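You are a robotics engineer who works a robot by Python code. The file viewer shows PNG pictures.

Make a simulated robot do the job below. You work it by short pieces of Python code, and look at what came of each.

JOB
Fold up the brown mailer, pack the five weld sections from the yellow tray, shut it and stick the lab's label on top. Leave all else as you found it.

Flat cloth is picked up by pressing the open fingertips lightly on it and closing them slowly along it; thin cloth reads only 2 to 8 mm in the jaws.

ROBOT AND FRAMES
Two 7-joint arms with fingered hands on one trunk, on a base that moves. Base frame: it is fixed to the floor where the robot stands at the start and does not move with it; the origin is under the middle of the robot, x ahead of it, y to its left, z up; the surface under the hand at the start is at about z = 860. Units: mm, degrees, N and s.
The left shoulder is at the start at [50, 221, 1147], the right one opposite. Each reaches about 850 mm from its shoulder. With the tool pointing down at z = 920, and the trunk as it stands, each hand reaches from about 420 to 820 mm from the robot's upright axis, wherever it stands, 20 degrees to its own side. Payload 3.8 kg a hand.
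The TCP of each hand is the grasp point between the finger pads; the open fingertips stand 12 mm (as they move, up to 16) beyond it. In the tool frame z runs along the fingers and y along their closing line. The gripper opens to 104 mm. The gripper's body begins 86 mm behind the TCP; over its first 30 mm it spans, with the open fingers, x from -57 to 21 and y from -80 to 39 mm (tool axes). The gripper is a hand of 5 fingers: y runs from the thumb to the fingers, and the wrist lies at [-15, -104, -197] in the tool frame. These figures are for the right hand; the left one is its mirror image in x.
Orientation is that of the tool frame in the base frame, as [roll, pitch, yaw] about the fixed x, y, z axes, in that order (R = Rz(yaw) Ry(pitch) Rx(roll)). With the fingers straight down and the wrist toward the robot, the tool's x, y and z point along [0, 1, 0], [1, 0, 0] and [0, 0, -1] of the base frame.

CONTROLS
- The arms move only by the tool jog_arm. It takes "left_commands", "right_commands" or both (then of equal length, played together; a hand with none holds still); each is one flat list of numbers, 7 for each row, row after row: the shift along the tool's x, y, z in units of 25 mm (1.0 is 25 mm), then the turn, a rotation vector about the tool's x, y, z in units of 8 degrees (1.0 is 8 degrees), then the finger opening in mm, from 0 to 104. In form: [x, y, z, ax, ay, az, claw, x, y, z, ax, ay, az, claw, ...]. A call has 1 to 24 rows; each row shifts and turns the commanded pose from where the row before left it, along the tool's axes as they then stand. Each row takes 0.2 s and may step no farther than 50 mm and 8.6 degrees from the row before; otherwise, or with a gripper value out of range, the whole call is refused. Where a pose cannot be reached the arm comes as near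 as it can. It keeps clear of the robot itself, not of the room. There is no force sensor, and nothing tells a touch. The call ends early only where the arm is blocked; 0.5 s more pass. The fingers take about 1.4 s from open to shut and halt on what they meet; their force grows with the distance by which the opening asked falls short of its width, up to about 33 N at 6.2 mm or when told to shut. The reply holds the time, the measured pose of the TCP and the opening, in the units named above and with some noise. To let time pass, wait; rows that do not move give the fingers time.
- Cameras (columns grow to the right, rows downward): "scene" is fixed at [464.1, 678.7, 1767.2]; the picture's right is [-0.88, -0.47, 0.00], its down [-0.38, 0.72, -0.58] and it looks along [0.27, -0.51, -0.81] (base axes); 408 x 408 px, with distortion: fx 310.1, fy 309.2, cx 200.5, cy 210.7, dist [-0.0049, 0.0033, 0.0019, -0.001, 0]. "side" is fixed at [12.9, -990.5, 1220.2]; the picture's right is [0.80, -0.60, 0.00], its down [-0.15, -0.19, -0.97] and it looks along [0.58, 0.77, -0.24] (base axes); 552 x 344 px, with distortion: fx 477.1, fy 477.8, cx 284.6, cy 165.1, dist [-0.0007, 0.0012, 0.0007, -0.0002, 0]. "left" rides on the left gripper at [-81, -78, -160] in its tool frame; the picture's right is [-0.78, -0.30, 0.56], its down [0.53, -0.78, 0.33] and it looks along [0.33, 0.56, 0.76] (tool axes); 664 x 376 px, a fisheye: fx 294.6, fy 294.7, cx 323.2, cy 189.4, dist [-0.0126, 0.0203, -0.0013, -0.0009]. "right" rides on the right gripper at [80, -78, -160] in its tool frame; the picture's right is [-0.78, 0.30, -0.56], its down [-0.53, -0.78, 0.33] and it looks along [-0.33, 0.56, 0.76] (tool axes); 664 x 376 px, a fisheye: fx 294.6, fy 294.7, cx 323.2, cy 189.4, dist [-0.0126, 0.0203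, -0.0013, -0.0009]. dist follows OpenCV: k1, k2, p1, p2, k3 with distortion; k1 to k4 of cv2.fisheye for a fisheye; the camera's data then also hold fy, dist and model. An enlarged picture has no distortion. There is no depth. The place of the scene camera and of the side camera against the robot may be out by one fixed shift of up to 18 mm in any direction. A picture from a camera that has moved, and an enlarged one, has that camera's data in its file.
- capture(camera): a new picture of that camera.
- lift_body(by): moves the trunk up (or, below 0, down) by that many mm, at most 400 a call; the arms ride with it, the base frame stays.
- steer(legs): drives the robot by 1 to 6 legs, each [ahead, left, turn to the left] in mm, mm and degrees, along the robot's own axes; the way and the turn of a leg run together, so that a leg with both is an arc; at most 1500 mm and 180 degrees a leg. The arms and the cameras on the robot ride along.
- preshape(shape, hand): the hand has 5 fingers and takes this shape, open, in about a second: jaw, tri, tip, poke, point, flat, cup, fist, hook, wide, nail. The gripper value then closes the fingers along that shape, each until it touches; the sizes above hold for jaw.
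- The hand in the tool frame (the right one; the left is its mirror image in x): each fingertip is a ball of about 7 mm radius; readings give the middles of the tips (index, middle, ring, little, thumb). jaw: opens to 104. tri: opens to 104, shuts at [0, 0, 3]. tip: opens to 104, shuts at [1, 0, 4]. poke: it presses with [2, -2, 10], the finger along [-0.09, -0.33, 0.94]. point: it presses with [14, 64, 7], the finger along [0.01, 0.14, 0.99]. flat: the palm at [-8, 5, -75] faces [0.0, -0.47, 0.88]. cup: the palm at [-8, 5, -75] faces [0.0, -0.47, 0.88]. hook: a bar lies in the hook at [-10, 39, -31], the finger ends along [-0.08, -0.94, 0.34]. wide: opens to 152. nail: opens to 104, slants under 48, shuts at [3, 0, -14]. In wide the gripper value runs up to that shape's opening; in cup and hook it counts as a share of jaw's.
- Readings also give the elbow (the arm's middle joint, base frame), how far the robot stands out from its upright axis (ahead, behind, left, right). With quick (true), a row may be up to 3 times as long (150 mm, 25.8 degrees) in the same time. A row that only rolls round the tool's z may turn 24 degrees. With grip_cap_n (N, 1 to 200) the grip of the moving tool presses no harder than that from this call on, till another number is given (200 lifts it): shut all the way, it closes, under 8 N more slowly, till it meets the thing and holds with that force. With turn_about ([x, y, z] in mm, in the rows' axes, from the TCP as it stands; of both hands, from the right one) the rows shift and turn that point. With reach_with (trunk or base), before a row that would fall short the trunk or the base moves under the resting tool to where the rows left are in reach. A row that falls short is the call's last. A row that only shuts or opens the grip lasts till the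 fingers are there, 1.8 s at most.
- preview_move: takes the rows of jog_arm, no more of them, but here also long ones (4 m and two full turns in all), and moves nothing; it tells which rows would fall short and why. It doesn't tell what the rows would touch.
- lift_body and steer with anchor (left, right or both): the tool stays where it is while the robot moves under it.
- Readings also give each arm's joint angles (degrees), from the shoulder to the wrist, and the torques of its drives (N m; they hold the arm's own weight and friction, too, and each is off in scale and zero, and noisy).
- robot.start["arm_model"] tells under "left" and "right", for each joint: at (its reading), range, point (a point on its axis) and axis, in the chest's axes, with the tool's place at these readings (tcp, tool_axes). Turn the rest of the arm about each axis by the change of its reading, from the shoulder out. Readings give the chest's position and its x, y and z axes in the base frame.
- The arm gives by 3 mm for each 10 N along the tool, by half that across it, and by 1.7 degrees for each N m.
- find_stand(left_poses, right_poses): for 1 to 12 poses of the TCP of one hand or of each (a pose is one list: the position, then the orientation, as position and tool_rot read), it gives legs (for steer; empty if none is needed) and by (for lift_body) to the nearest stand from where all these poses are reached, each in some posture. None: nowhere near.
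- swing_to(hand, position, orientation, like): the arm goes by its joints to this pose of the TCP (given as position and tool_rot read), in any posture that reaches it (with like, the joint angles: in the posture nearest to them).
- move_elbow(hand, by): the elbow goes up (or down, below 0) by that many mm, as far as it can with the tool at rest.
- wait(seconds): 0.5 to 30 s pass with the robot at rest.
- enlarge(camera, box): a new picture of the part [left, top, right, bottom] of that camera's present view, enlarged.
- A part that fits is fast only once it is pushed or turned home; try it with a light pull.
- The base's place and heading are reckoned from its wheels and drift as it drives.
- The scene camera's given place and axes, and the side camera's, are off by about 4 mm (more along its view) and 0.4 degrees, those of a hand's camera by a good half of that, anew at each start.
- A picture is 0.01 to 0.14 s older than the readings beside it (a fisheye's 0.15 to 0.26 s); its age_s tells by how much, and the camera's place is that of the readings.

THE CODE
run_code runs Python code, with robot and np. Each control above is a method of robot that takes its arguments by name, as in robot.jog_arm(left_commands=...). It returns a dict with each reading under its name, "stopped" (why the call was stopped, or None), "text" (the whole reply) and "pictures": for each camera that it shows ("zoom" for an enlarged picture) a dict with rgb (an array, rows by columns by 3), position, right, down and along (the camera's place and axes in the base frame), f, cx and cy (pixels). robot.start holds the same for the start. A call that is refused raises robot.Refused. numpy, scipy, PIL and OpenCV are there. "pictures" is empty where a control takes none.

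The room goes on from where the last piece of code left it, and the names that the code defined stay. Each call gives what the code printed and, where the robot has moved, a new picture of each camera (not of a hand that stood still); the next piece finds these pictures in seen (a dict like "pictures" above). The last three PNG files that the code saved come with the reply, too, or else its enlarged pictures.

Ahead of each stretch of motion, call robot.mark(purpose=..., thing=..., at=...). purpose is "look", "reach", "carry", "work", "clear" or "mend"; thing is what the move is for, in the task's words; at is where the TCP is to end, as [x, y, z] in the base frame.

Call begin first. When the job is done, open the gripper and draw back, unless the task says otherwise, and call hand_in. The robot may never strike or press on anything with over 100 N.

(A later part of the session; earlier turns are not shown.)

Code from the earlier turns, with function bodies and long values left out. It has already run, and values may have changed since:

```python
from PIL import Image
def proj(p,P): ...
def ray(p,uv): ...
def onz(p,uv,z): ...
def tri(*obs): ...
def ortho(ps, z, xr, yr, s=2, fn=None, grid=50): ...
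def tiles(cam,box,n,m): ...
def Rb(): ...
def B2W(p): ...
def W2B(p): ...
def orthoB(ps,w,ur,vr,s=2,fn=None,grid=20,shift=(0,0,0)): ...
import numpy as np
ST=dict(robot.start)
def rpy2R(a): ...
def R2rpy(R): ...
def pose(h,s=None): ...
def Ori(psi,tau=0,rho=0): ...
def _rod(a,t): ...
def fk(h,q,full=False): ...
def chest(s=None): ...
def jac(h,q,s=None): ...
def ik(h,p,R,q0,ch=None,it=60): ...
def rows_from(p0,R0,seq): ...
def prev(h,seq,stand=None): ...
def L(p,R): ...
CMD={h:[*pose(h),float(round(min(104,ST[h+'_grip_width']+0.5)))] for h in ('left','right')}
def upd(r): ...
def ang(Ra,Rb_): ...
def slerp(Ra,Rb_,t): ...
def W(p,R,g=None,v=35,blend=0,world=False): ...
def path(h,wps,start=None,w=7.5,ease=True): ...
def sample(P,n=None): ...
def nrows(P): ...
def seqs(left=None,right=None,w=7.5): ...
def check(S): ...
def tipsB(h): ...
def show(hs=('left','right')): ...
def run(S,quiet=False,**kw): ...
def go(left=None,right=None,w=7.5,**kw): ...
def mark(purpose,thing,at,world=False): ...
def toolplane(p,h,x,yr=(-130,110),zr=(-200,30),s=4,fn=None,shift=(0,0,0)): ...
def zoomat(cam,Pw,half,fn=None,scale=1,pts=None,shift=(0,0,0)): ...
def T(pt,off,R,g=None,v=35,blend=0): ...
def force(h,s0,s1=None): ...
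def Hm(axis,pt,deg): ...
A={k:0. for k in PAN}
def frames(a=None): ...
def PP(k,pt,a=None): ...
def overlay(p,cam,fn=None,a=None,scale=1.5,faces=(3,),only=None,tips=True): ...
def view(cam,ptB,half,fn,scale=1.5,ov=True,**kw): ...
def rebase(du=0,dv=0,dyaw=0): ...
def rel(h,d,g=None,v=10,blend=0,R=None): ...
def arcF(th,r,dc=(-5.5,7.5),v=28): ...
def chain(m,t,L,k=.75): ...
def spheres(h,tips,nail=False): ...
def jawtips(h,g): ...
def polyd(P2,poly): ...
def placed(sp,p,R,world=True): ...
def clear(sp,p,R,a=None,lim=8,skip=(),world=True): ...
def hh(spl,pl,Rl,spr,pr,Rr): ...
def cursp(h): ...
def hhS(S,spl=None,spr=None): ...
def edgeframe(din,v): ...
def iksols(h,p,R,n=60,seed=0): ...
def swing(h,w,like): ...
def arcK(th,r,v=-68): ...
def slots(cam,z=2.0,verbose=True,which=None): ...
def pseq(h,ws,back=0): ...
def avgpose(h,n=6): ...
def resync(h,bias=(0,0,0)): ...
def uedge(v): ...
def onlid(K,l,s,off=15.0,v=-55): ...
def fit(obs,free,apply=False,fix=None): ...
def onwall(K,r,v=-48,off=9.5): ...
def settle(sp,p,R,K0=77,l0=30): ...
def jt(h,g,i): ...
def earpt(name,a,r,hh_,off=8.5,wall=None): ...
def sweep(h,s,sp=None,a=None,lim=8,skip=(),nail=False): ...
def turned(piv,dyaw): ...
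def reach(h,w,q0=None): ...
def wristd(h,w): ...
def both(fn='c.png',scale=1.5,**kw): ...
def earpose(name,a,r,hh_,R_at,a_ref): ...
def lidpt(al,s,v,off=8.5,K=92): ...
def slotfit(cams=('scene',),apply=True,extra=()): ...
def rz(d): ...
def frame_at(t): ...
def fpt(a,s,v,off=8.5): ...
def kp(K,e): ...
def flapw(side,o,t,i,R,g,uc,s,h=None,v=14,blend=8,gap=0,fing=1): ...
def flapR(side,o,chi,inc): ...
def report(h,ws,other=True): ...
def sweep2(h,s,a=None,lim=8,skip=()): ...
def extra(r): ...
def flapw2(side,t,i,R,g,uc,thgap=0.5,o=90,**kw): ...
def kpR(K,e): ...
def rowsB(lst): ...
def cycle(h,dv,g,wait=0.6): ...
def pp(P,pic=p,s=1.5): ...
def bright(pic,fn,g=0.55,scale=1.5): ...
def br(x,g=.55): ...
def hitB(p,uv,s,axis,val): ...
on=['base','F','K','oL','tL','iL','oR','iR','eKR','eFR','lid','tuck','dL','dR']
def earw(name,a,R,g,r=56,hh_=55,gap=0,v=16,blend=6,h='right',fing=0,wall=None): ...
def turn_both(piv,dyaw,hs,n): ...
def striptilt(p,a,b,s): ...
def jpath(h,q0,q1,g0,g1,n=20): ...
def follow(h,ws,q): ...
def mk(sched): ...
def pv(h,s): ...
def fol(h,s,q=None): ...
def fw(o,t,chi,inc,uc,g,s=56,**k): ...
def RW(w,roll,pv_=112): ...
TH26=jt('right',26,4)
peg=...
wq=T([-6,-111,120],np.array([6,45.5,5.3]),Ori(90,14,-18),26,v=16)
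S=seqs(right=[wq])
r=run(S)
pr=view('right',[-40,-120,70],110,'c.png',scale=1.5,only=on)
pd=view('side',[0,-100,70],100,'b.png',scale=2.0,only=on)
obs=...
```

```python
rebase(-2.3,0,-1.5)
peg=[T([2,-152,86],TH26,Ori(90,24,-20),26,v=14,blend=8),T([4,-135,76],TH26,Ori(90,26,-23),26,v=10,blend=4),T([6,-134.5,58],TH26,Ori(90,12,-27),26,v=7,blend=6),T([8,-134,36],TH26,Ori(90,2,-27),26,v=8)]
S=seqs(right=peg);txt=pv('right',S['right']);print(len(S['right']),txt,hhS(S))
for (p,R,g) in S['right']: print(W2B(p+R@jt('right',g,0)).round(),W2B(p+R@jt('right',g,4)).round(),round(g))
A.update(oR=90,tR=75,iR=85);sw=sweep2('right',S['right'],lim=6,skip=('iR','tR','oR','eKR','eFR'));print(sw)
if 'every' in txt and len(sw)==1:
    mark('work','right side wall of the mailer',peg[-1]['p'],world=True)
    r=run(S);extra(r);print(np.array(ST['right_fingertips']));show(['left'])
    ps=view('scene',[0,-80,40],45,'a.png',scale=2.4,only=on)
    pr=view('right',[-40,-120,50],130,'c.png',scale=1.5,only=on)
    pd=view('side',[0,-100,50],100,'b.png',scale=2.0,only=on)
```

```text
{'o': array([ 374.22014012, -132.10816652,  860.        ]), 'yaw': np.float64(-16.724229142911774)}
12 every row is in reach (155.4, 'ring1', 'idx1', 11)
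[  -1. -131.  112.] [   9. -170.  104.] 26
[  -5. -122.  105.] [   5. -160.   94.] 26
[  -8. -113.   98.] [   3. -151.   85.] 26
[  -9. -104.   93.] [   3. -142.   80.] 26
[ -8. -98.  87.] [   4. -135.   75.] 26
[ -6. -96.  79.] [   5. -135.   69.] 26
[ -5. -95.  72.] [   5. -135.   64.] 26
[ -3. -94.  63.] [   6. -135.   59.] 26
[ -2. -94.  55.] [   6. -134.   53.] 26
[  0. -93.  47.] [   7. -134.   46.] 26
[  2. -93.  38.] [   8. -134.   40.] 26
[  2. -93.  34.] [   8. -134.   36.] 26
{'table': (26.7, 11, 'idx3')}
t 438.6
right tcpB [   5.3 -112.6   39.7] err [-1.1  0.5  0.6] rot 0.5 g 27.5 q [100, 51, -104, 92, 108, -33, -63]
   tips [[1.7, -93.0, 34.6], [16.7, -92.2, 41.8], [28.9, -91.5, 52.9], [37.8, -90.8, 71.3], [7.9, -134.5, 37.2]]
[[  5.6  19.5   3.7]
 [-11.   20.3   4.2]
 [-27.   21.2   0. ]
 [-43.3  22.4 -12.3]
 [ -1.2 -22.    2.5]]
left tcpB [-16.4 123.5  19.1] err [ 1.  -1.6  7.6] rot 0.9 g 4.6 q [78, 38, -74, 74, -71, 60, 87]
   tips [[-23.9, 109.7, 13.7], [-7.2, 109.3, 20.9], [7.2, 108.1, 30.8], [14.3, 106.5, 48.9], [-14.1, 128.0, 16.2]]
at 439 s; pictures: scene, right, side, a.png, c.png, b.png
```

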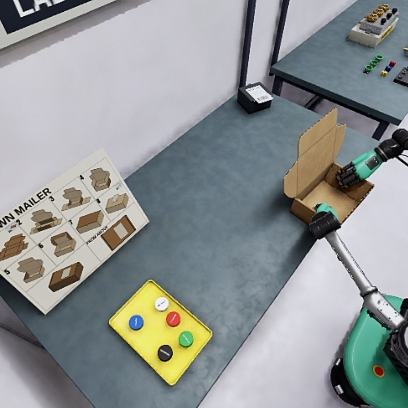

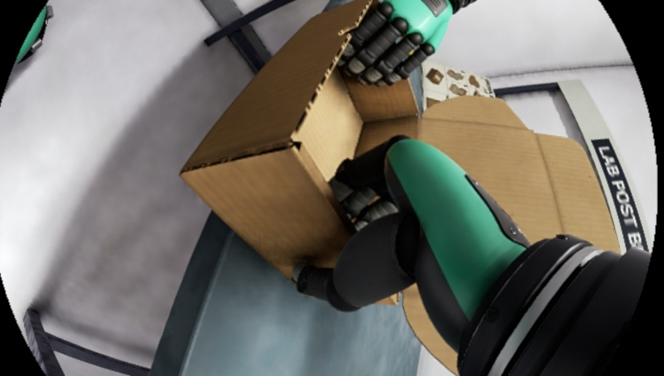

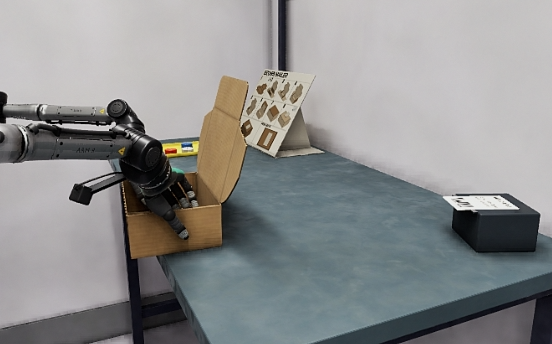

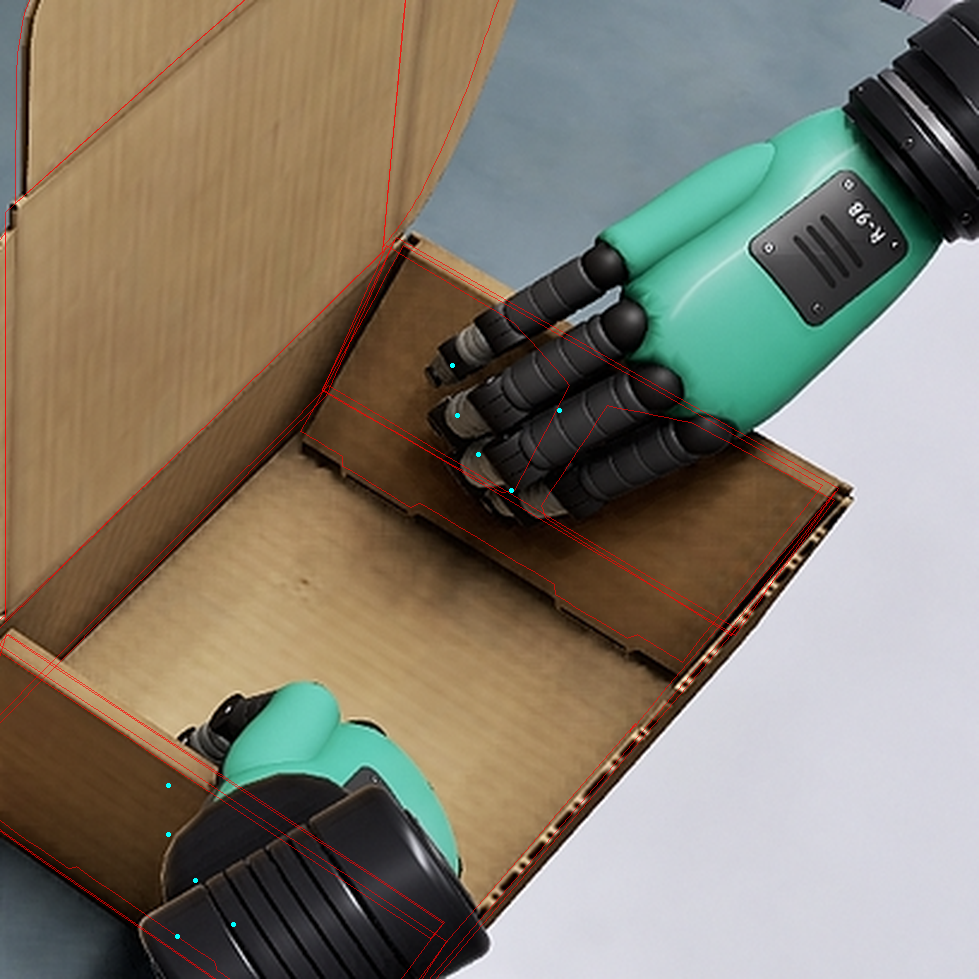

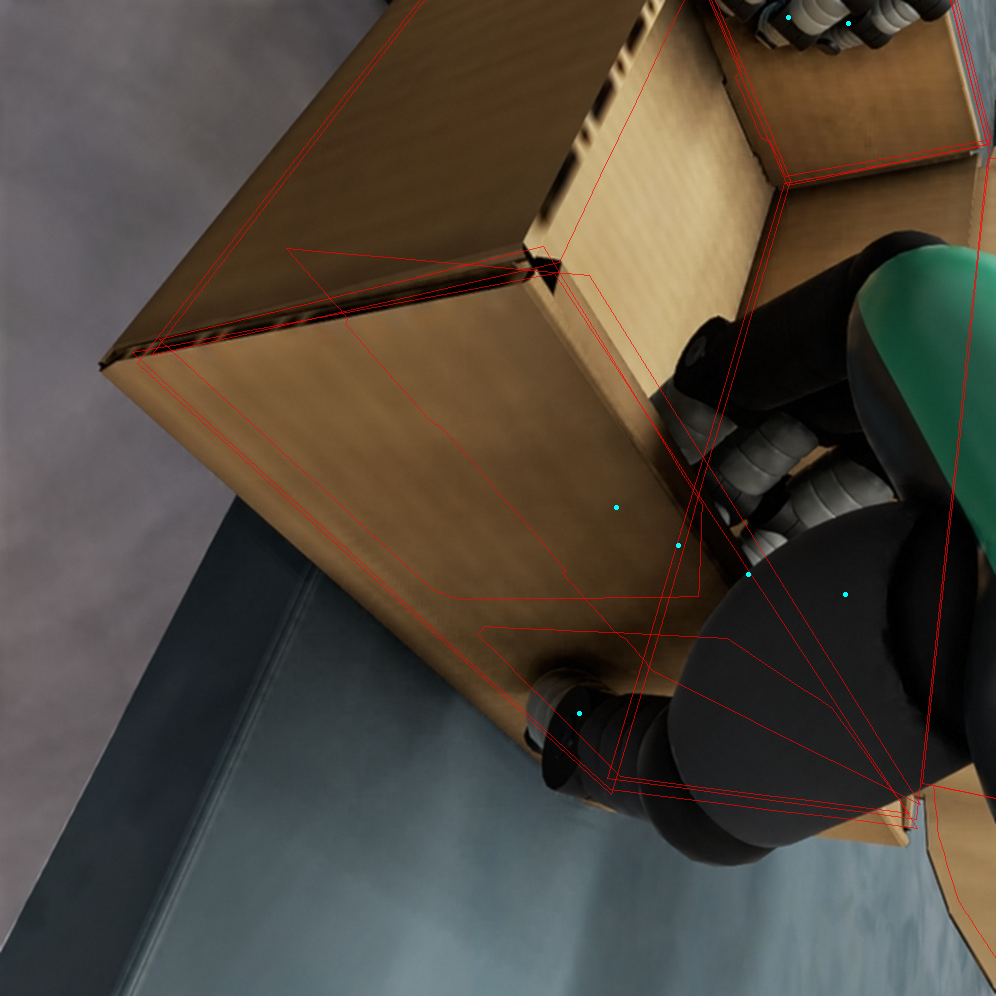

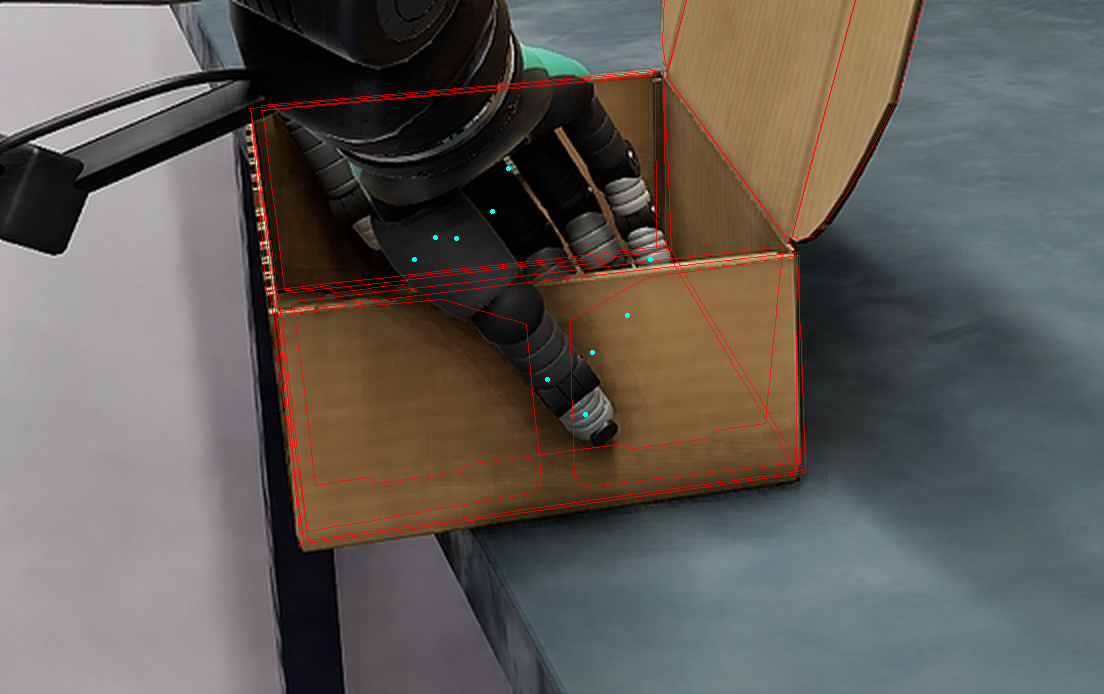

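```python
p=W2B(CMD['right'][0]);R=Rb().T@CMD['right'][1]
mark('work','right side wall of the mailer',p+[0,-5,-6])
r=run({'right':rowsB([(p+[0,-1,-4],R,26),(p+[0,-3,-6],R,0),(p+[0,-5,-6],R,0),(p+[0,-5,-6],R,0)])},grip_cap_n=200);extra(r);print(np.array(ST['right_fingertips']))
ps=view('scene',[0,-100,30],30,'a.png',scale=2.4,ov=False)
p1=zoomat('right',B2W([-76,-121,80]),35); bright(p1,'c.png',scale=1.3,g=.7)
```

```text
t 439.9
right tcpB [   7.5 -120.6   32. ] err [ 1.1 -2.5 -1.1] rot 0.4 g 18.0 q [99, 52, -104, 92, 109, -33, -65]
   tips [[2.1, -109.3, 29.2], [17.3, -109.8, 35.3], [31.4, -109.1, 45.9], [39.3, -106.3, 62.8], [8.2, -131.9, 29.6]]
[[  6.1  11.3   0.5]
 [-10.2  10.8   2. ]
 [-27.6  11.6  -0.9]
 [-42.4  14.9 -12.2]
 [  0.5 -11.4   2. ]]
at 440 s; pictures: scene, right, side, a.png, c.png
```

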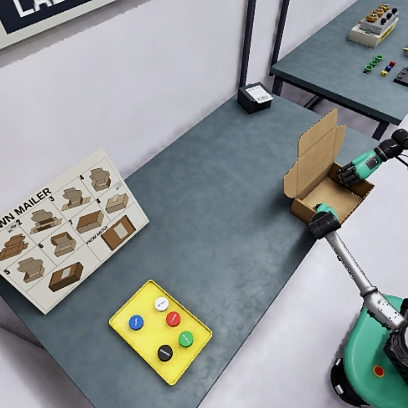

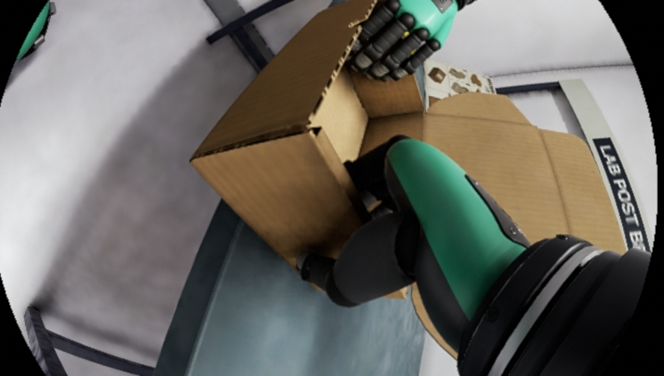

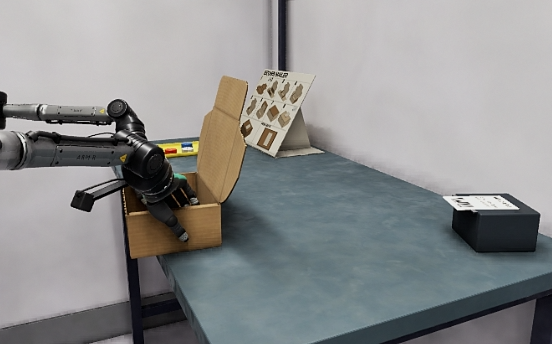

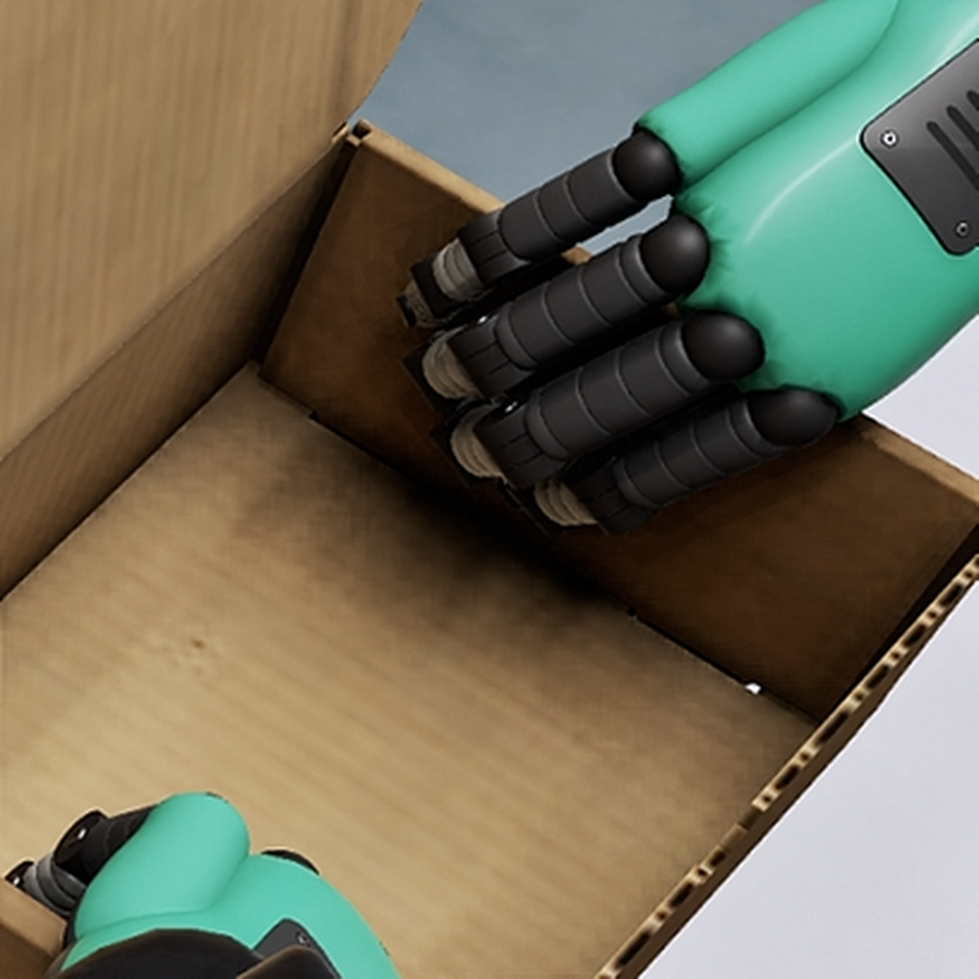

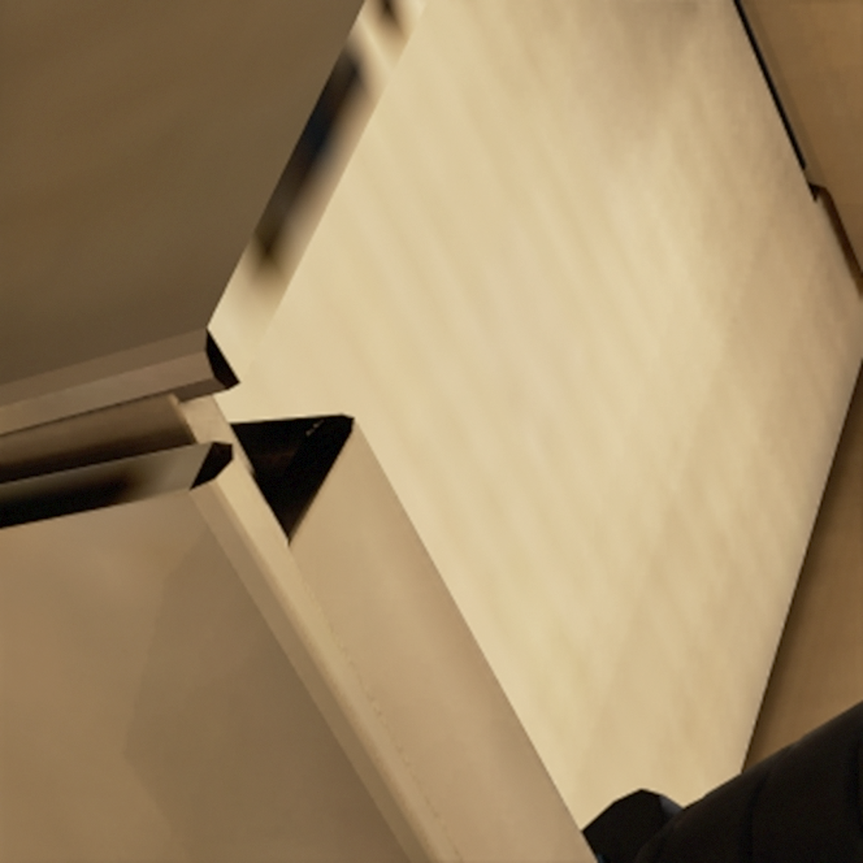

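```python
def tiltR(p,a,b,s):
    a=hitB(p,a,s,0,-76.5);b=hitB(p,b,s,0,-76.5);return a.round(1),b.round(1),round(float(np.degrees(np.arctan2(a[2]-b[2],abs(b[1]-a[1])))),1)
print(tiltR(p1,(354,420),(289,543),1.3))
p=W2B(CMD['right'][0]);R=Rb().T@CMD['right'][1]
ws=[W(p+[0,-1.5,-11],R,0,v=6),W(p+[0,-1.5,-26],R,0,v=3.5)]
mark('work','right side wall of the mailer',ws[-1]['p'],world=True)
r=go(right=ws,grip_cap_n=4);extra(r);print(np.array(ST['right_fingertips']));show(['left'])
ps=view('scene',[0,-100,30],30,'a.png',scale=2.4,ov=False)
p1=zoomat('right',B2W([-76,-121,80]),35); bright(p1,'c.png',scale=1.3,g=.7)
```

```text
(array([ -76.5, -119.1,   76.3]), array([ -76.5, -125.8,   75.7]), 4.6)
t 441.8
right tcpB [   6.7 -119.1   15.8] err [0.3 0.5 8.7] rot 0.8 g 14.3 q [96, 51, -103, 91, 108, -31, -66]
   tips [[3.4, -108.6, 11.7], [17.3, -109.2, 18.9], [30.2, -107.1, 29.3], [38.3, -110.0, 46.6], [8.7, -132.5, 13.1]]
[[  4.9  10.4   2.5]
 [-10.8   9.8   2.6]
 [-27.   12.1  -0.6]
 [-42.2   9.7 -12.2]
 [ -0.5 -13.5   2.7]]
left tcpB [-16.6 124.4  19.1] err [ 0.8 -0.7  7.6] rot 0.8 g 4.6 q [78, 38, -74, 74, -71, 60, 86]
   tips [[-24.2, 110.6, 13.7], [-7.4, 110.2, 20.9], [6.1, 110.2, 31.0], [14.0, 107.3, 48.9], [-14.3, 128.9, 16.2]]
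at 442 s; pictures: scene, right, side, a.png, c.png
```

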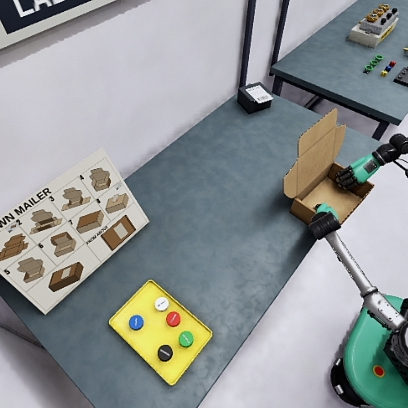

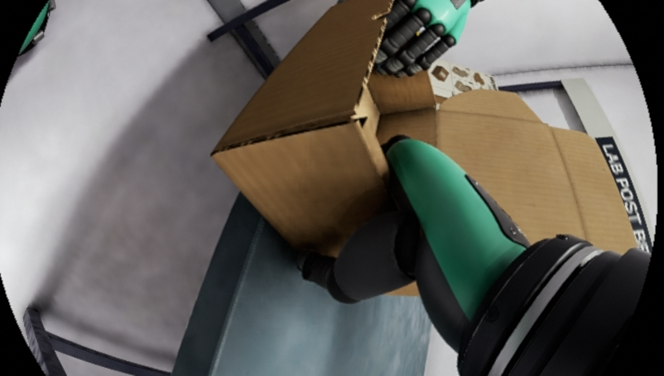

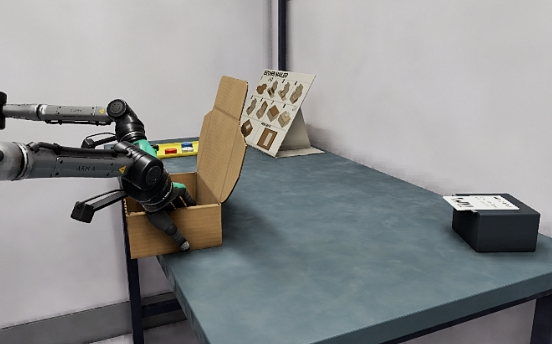

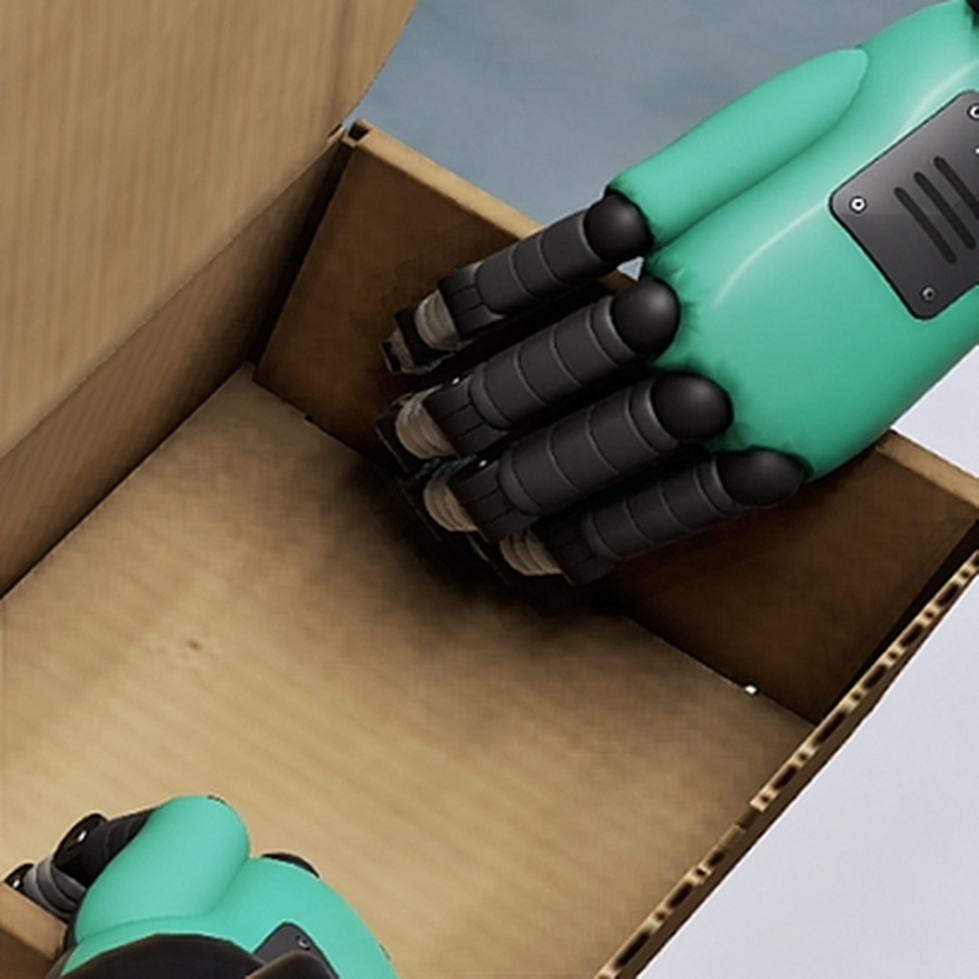

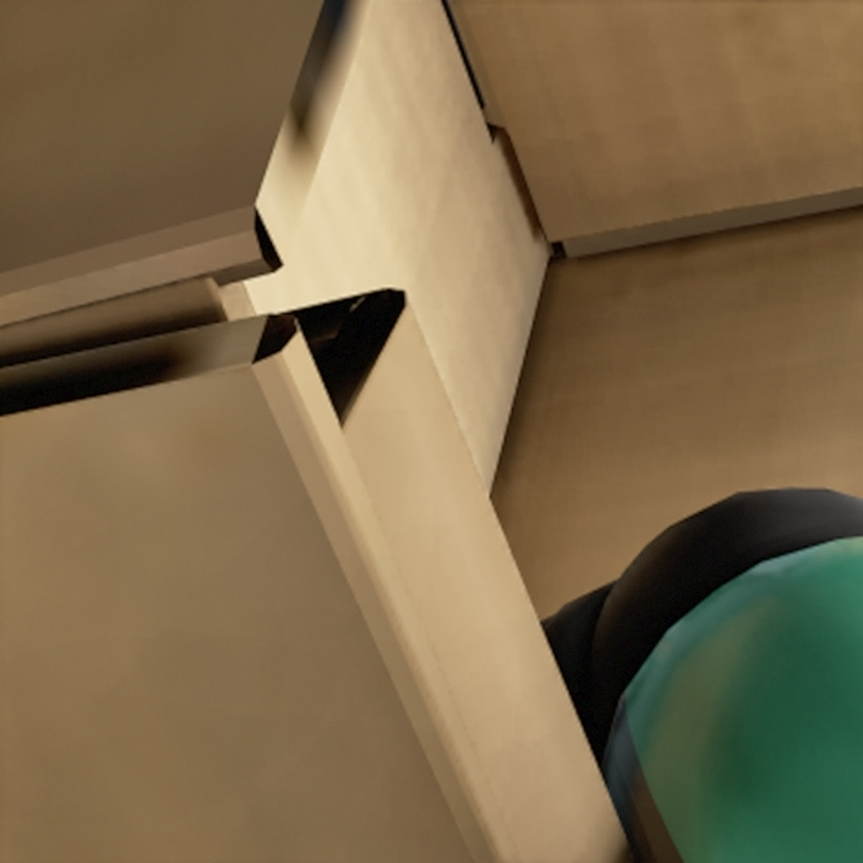

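```python
print(tiltR(p1,(404,292),(342,428),1.3))
A.update(tR=86,iR=94,F=88,K=88)
IL=jt('left',60,0);RLp=Ori(-90,0,3)
p=W2B(CMD['left'][0]);R=Rb().T@CMD['left'][1]
ws=[W(p+[0,-1,12],R,18,v=10,blend=4),W([-14,123,60],Ori(-96,0,20),34,v=20,blend=10),W([-8,130,104],Ori(-92,0,8),52,v=22,blend=10),T([-4,118.5,96],IL,RLp,60,v=12,blend=3),T([-4,118.8,88],IL,RLp,60,v=5),T([-4,122.5,74],IL,RLp,60,v=4)]
S=seqs(left=ws);txt=pv('left',S['left']);print(len(S['left']),txt,hhS(S))
for (pp_,R_,g) in S['left']: print(W2B(pp_+R_@jt('left',g,0)).round(),W2B(pp_+R_@jt('left',g,1)).round(),W2B(pp_+R_@jt('left',g,4)).round(),round(g))
print(sweep2('left',S['left'][2:-6],lim=4))
```

```text
(array([ -76.5, -112.7,   77.9]), array([ -76.5, -119.8,   77.1]), 6.9)
14 every row is in reach (165.5, 'mid1', 'idx1', 0)
[-23. 115.  10.] [ -8. 112.  18.] [-14. 136.  14.] 8
[-24. 108.  23.] [ -9. 105.  30.] [-12. 142.  26.] 20
[-22. 103.  42.] [ -7. 101.  48.] [-11. 145.  45.] 28
[-20.  99.  61.] [-4. 98. 66.] [-10. 150.  64.] 37
[-17.  98.  82.] [-1. 97. 85.] [ -8. 157.  84.] 45
[-13. 100.  98.] [  4. 100. 100.] [ -5. 168. 100.] 53
[ -9. 109.  98.] [  8. 109.  99.] [ -2. 181.  99.] 56
[ -5. 117.  96.] [ 12. 117.  96.] [  2. 192.  97.] 60
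[ -4. 119.  91.] [ 13. 119.  91.] [  2. 194.  92.] 60
[ -4. 119.  87.] [ 13. 119.  87.] [  2. 194.  88.] 60
[ -4. 120.  83.] [ 13. 120.  83.] [  2. 195.  84.] 60
[ -4. 121.  80.] [ 13. 121.  80.] [  2. 196.  81.] 60
[ -4. 122.  76.] [ 13. 122.  76.] [  2. 197.  77.] 60
[ -4. 123.  74.] [ 13. 123.  74.] [  2. 198.  75.] 60
{'table': (34.7, 0, 'idx3')}
at 442 s; pictures: scene, side
```

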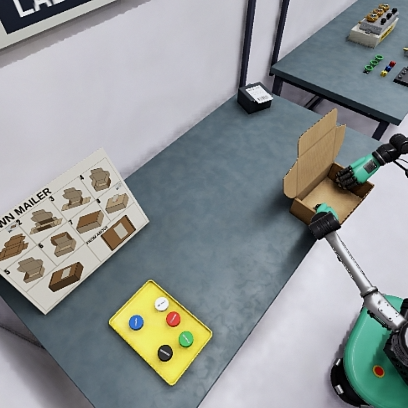

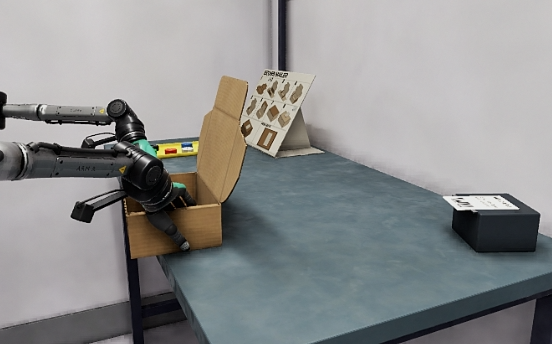

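```python
ws=[W(p+[0,-1,12],R,22,v=10,blend=4),W([-14,123,60],Ori(-96,0,20),36,v=20,blend=10),W([-8,130,104],Ori(-92,0,8),54,v=22,blend=10),T([-4,117.5,96],IL,RLp,60,v=12,blend=3),T([-4,117.8,88],IL,RLp,60,v=5),T([-4,121.5,73],IL,RLp,60,v=4)]
save=CMD['left'][2];CMD['left'][2]=20
S=seqs(left=ws);S['left']=[(CMD['left'][0],CMD['left'][1],20)]+S['left'];CMD['left'][2]=save
mark('work','left side wall of the mailer',ws[-1]['p'],world=True)
r=run(S,grip_cap_n=200);extra(r);show(['right'])
p1=zoomat('right',B2W([20,116,8]),40); bright(p1,'c.png',scale=1.3,g=.7)
p2=zoomat('left',B2W([-76,120,80]),30); bright(p2,'b.png',scale=1.3,g=.7)
ps=view('scene',[0,0,40],55,'a.png',scale=2.4,only=on)
```

```text
t 446.1
left tcpB [  2.8 154.2  91.5] err [ 1.  -4.3 14.8] rot 2.0 g 59.7 q [92, 23, -74, 42, -66, 84, 99]
   tips [[-2.8, 116.9, 89.0], [14.2, 115.7, 89.8], [30.2, 116.5, 94.1], [43.4, 115.5, 107.3], [3.3, 192.2, 87.9]]
right tcpB [   6.6 -119.    15.7] err [0.2 0.6 8.6] rot 1.0 g 14.3 q [96, 51, -103, 91, 108, -31, -66]
   tips [[3.3, -108.5, 11.6], [17.2, -109.2, 18.8], [30.0, -107.2, 29.3], [38.1, -110.2, 46.6], [9.1, -132.9, 13.6]]
at 446 s; pictures: scene, left, side, c.png, b.png, a.png
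```

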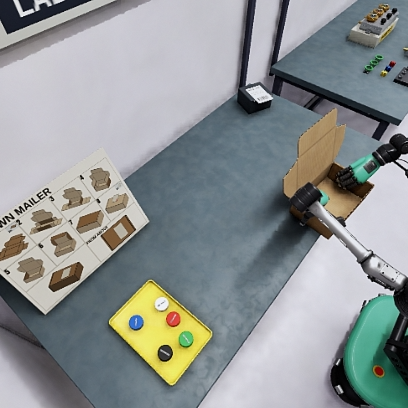

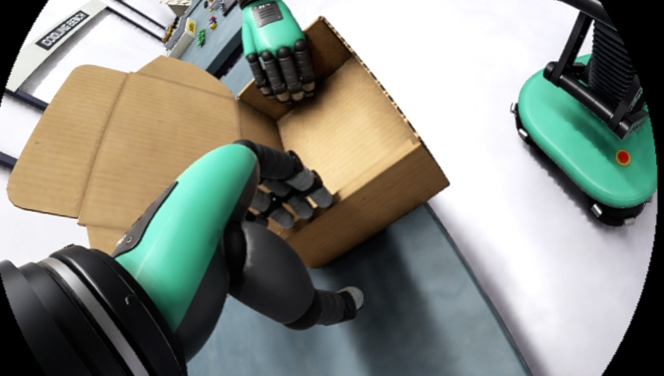

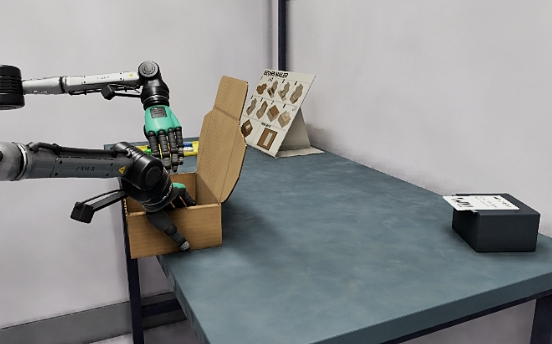

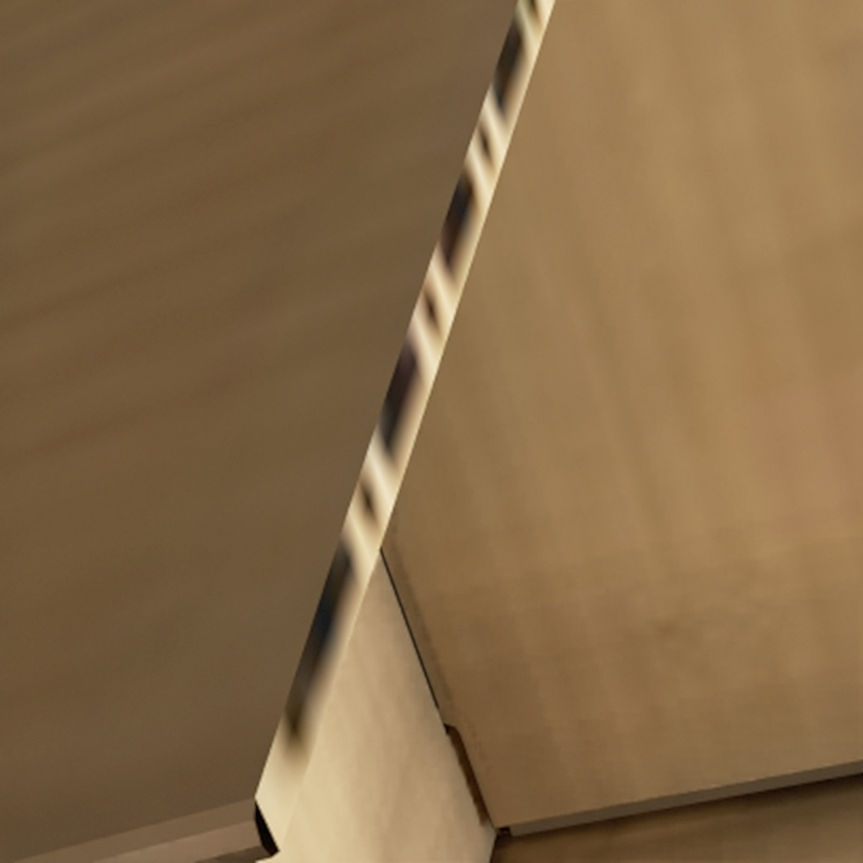

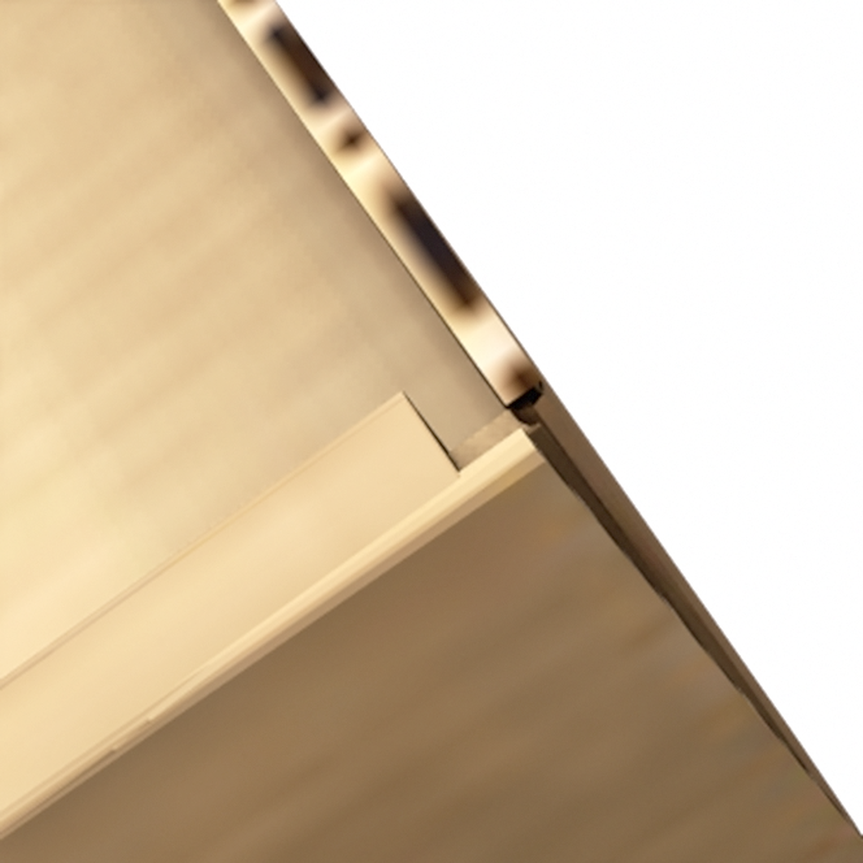

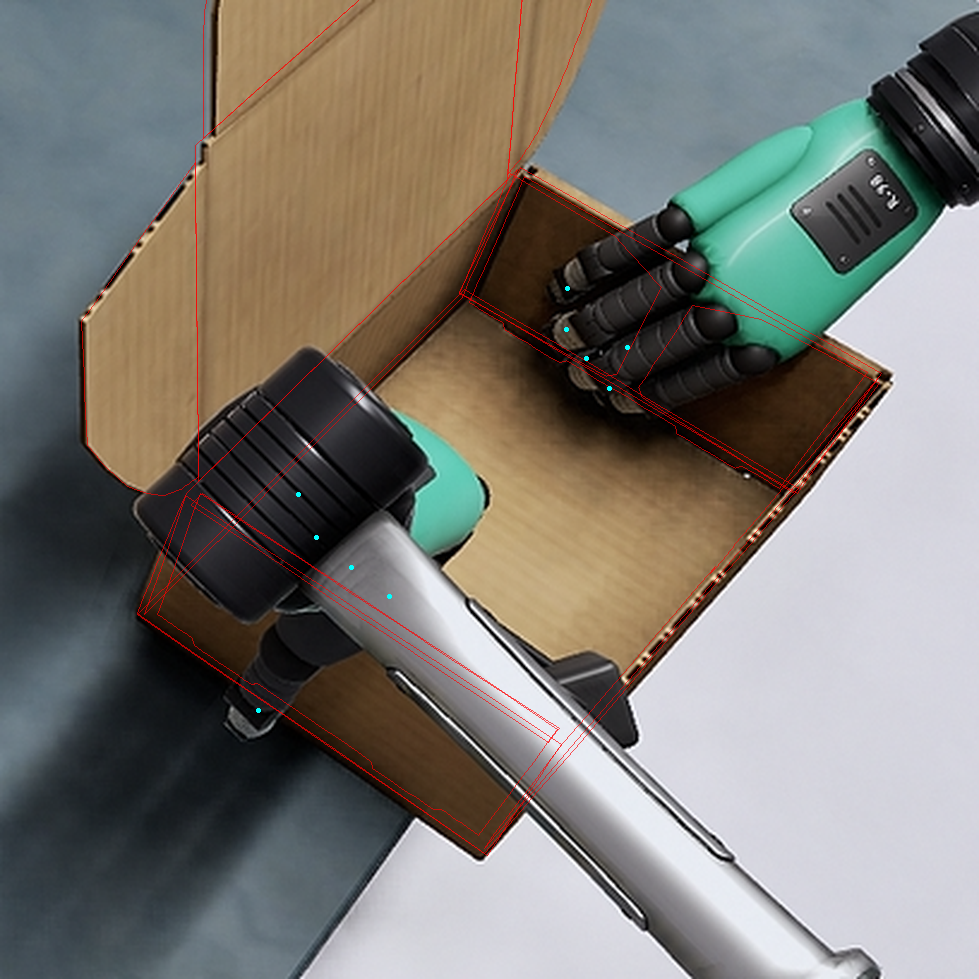

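```python
p1=zoomat('right',B2W([55,115,4]),22); bright(p1,'a.png',scale=1.3,g=.7)
p2=zoomat('left',B2W([-50,-115,4]),22); bright(p2,'b.png',scale=1.3,g=.5)
p3=zoomat('left',B2W([55,-115,4]),22); bright(p3,'c.png',scale=1.3,g=.5)
print(W2B(p1['position']),p1['f'],W2B(p2['position']),p2['f'])
```

```text
[-137.22782613 -203.27982816  115.4       ] 2477.0 [-87.32627469 238.77880501 243.4       ] 2477.0
at 446 s; pictures: a.png, b.png, c.png
```

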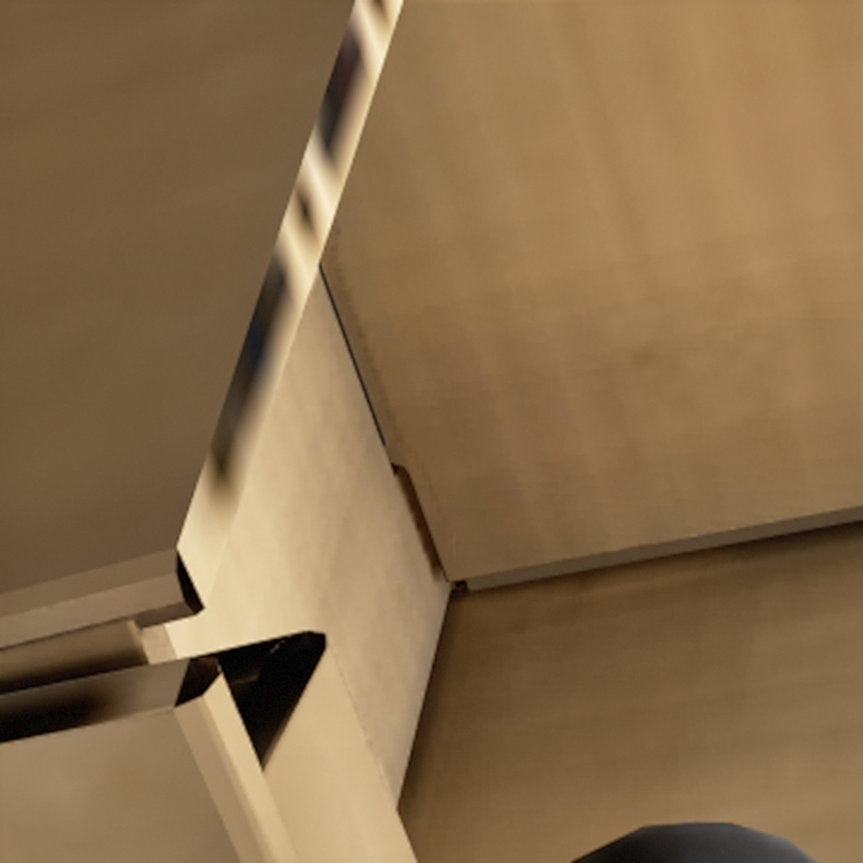

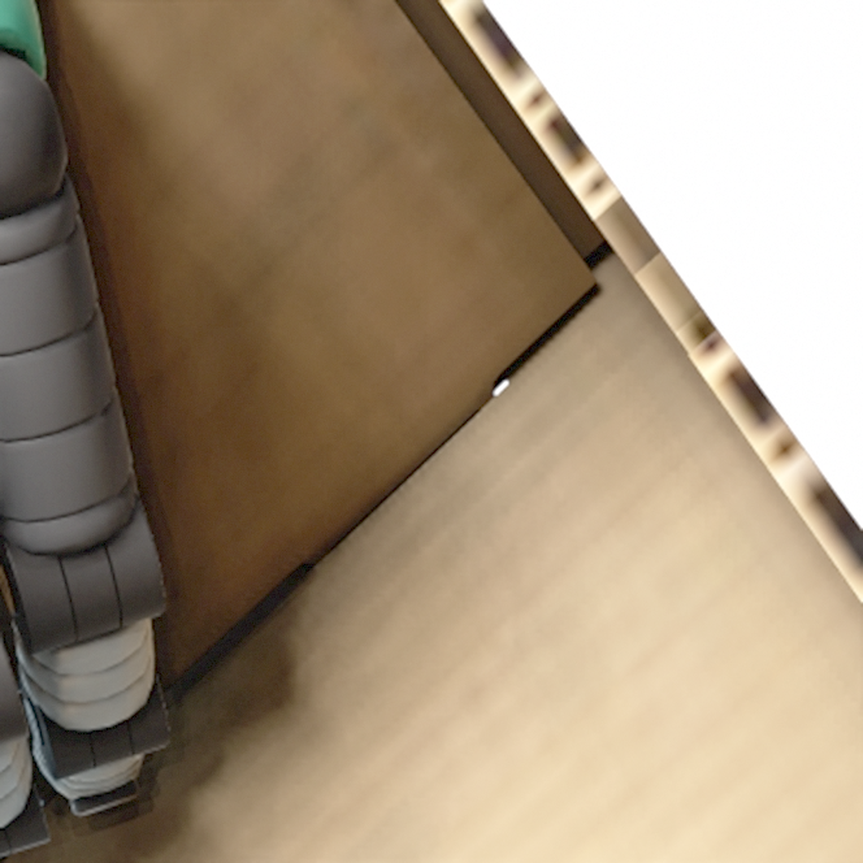

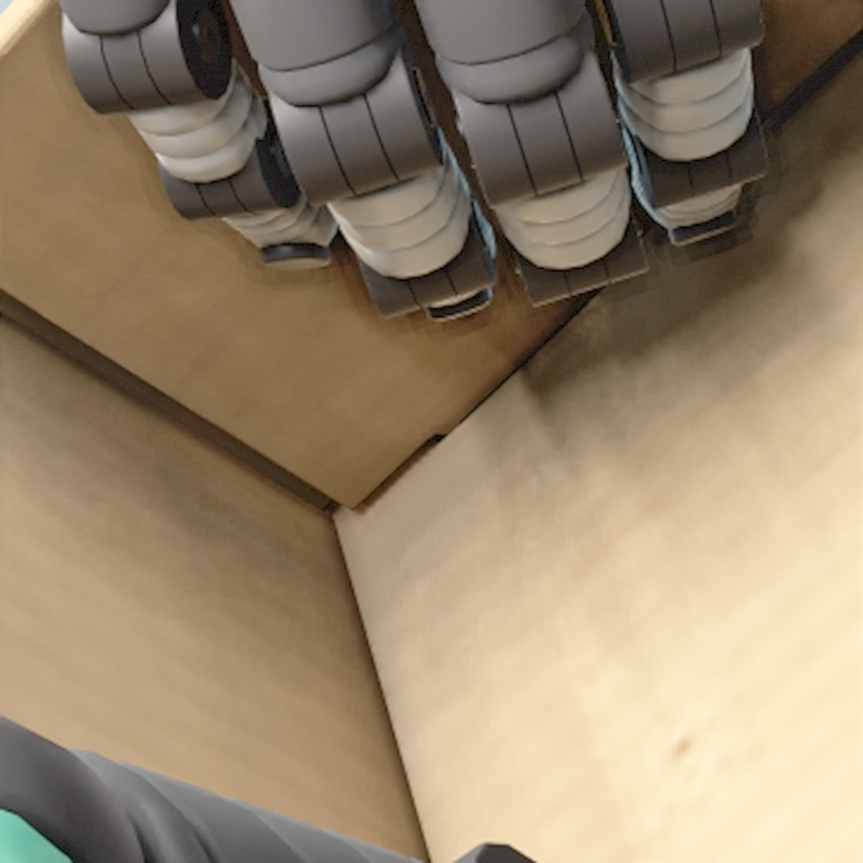

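```python
w=rel('left',[0,2,-5.5],v=3)
mark('work','left side wall of the mailer',w['p'],world=True)
r=go(left=[w]);extra(r)
p1b=zoomat('right',B2W([55,115,4]),22)
im=Image.fromarray(np.hstack([br(p1['rgb'],.7)[150:500,200:420],br(p1b['rgb'],.7)[150:500,200:420]]));im.resize((im.width*3,im.height*3),Image.LANCZOS).save('a.png')
```

```text
t 447.0
left tcpB [  1.7 155.3  89.7] err [-0.1 -5.2 18.5] rot 2.8 g 59.9 q [91, 23, -74, 42, -66, 84, 99]
   tips [[-4.0, 117.9, 87.5], [13.1, 116.7, 88.5], [29.0, 117.5, 93.0], [42.1, 116.7, 106.2], [2.2, 193.2, 85.7]]
at 447 s; pictures: scene, side, a.png
```

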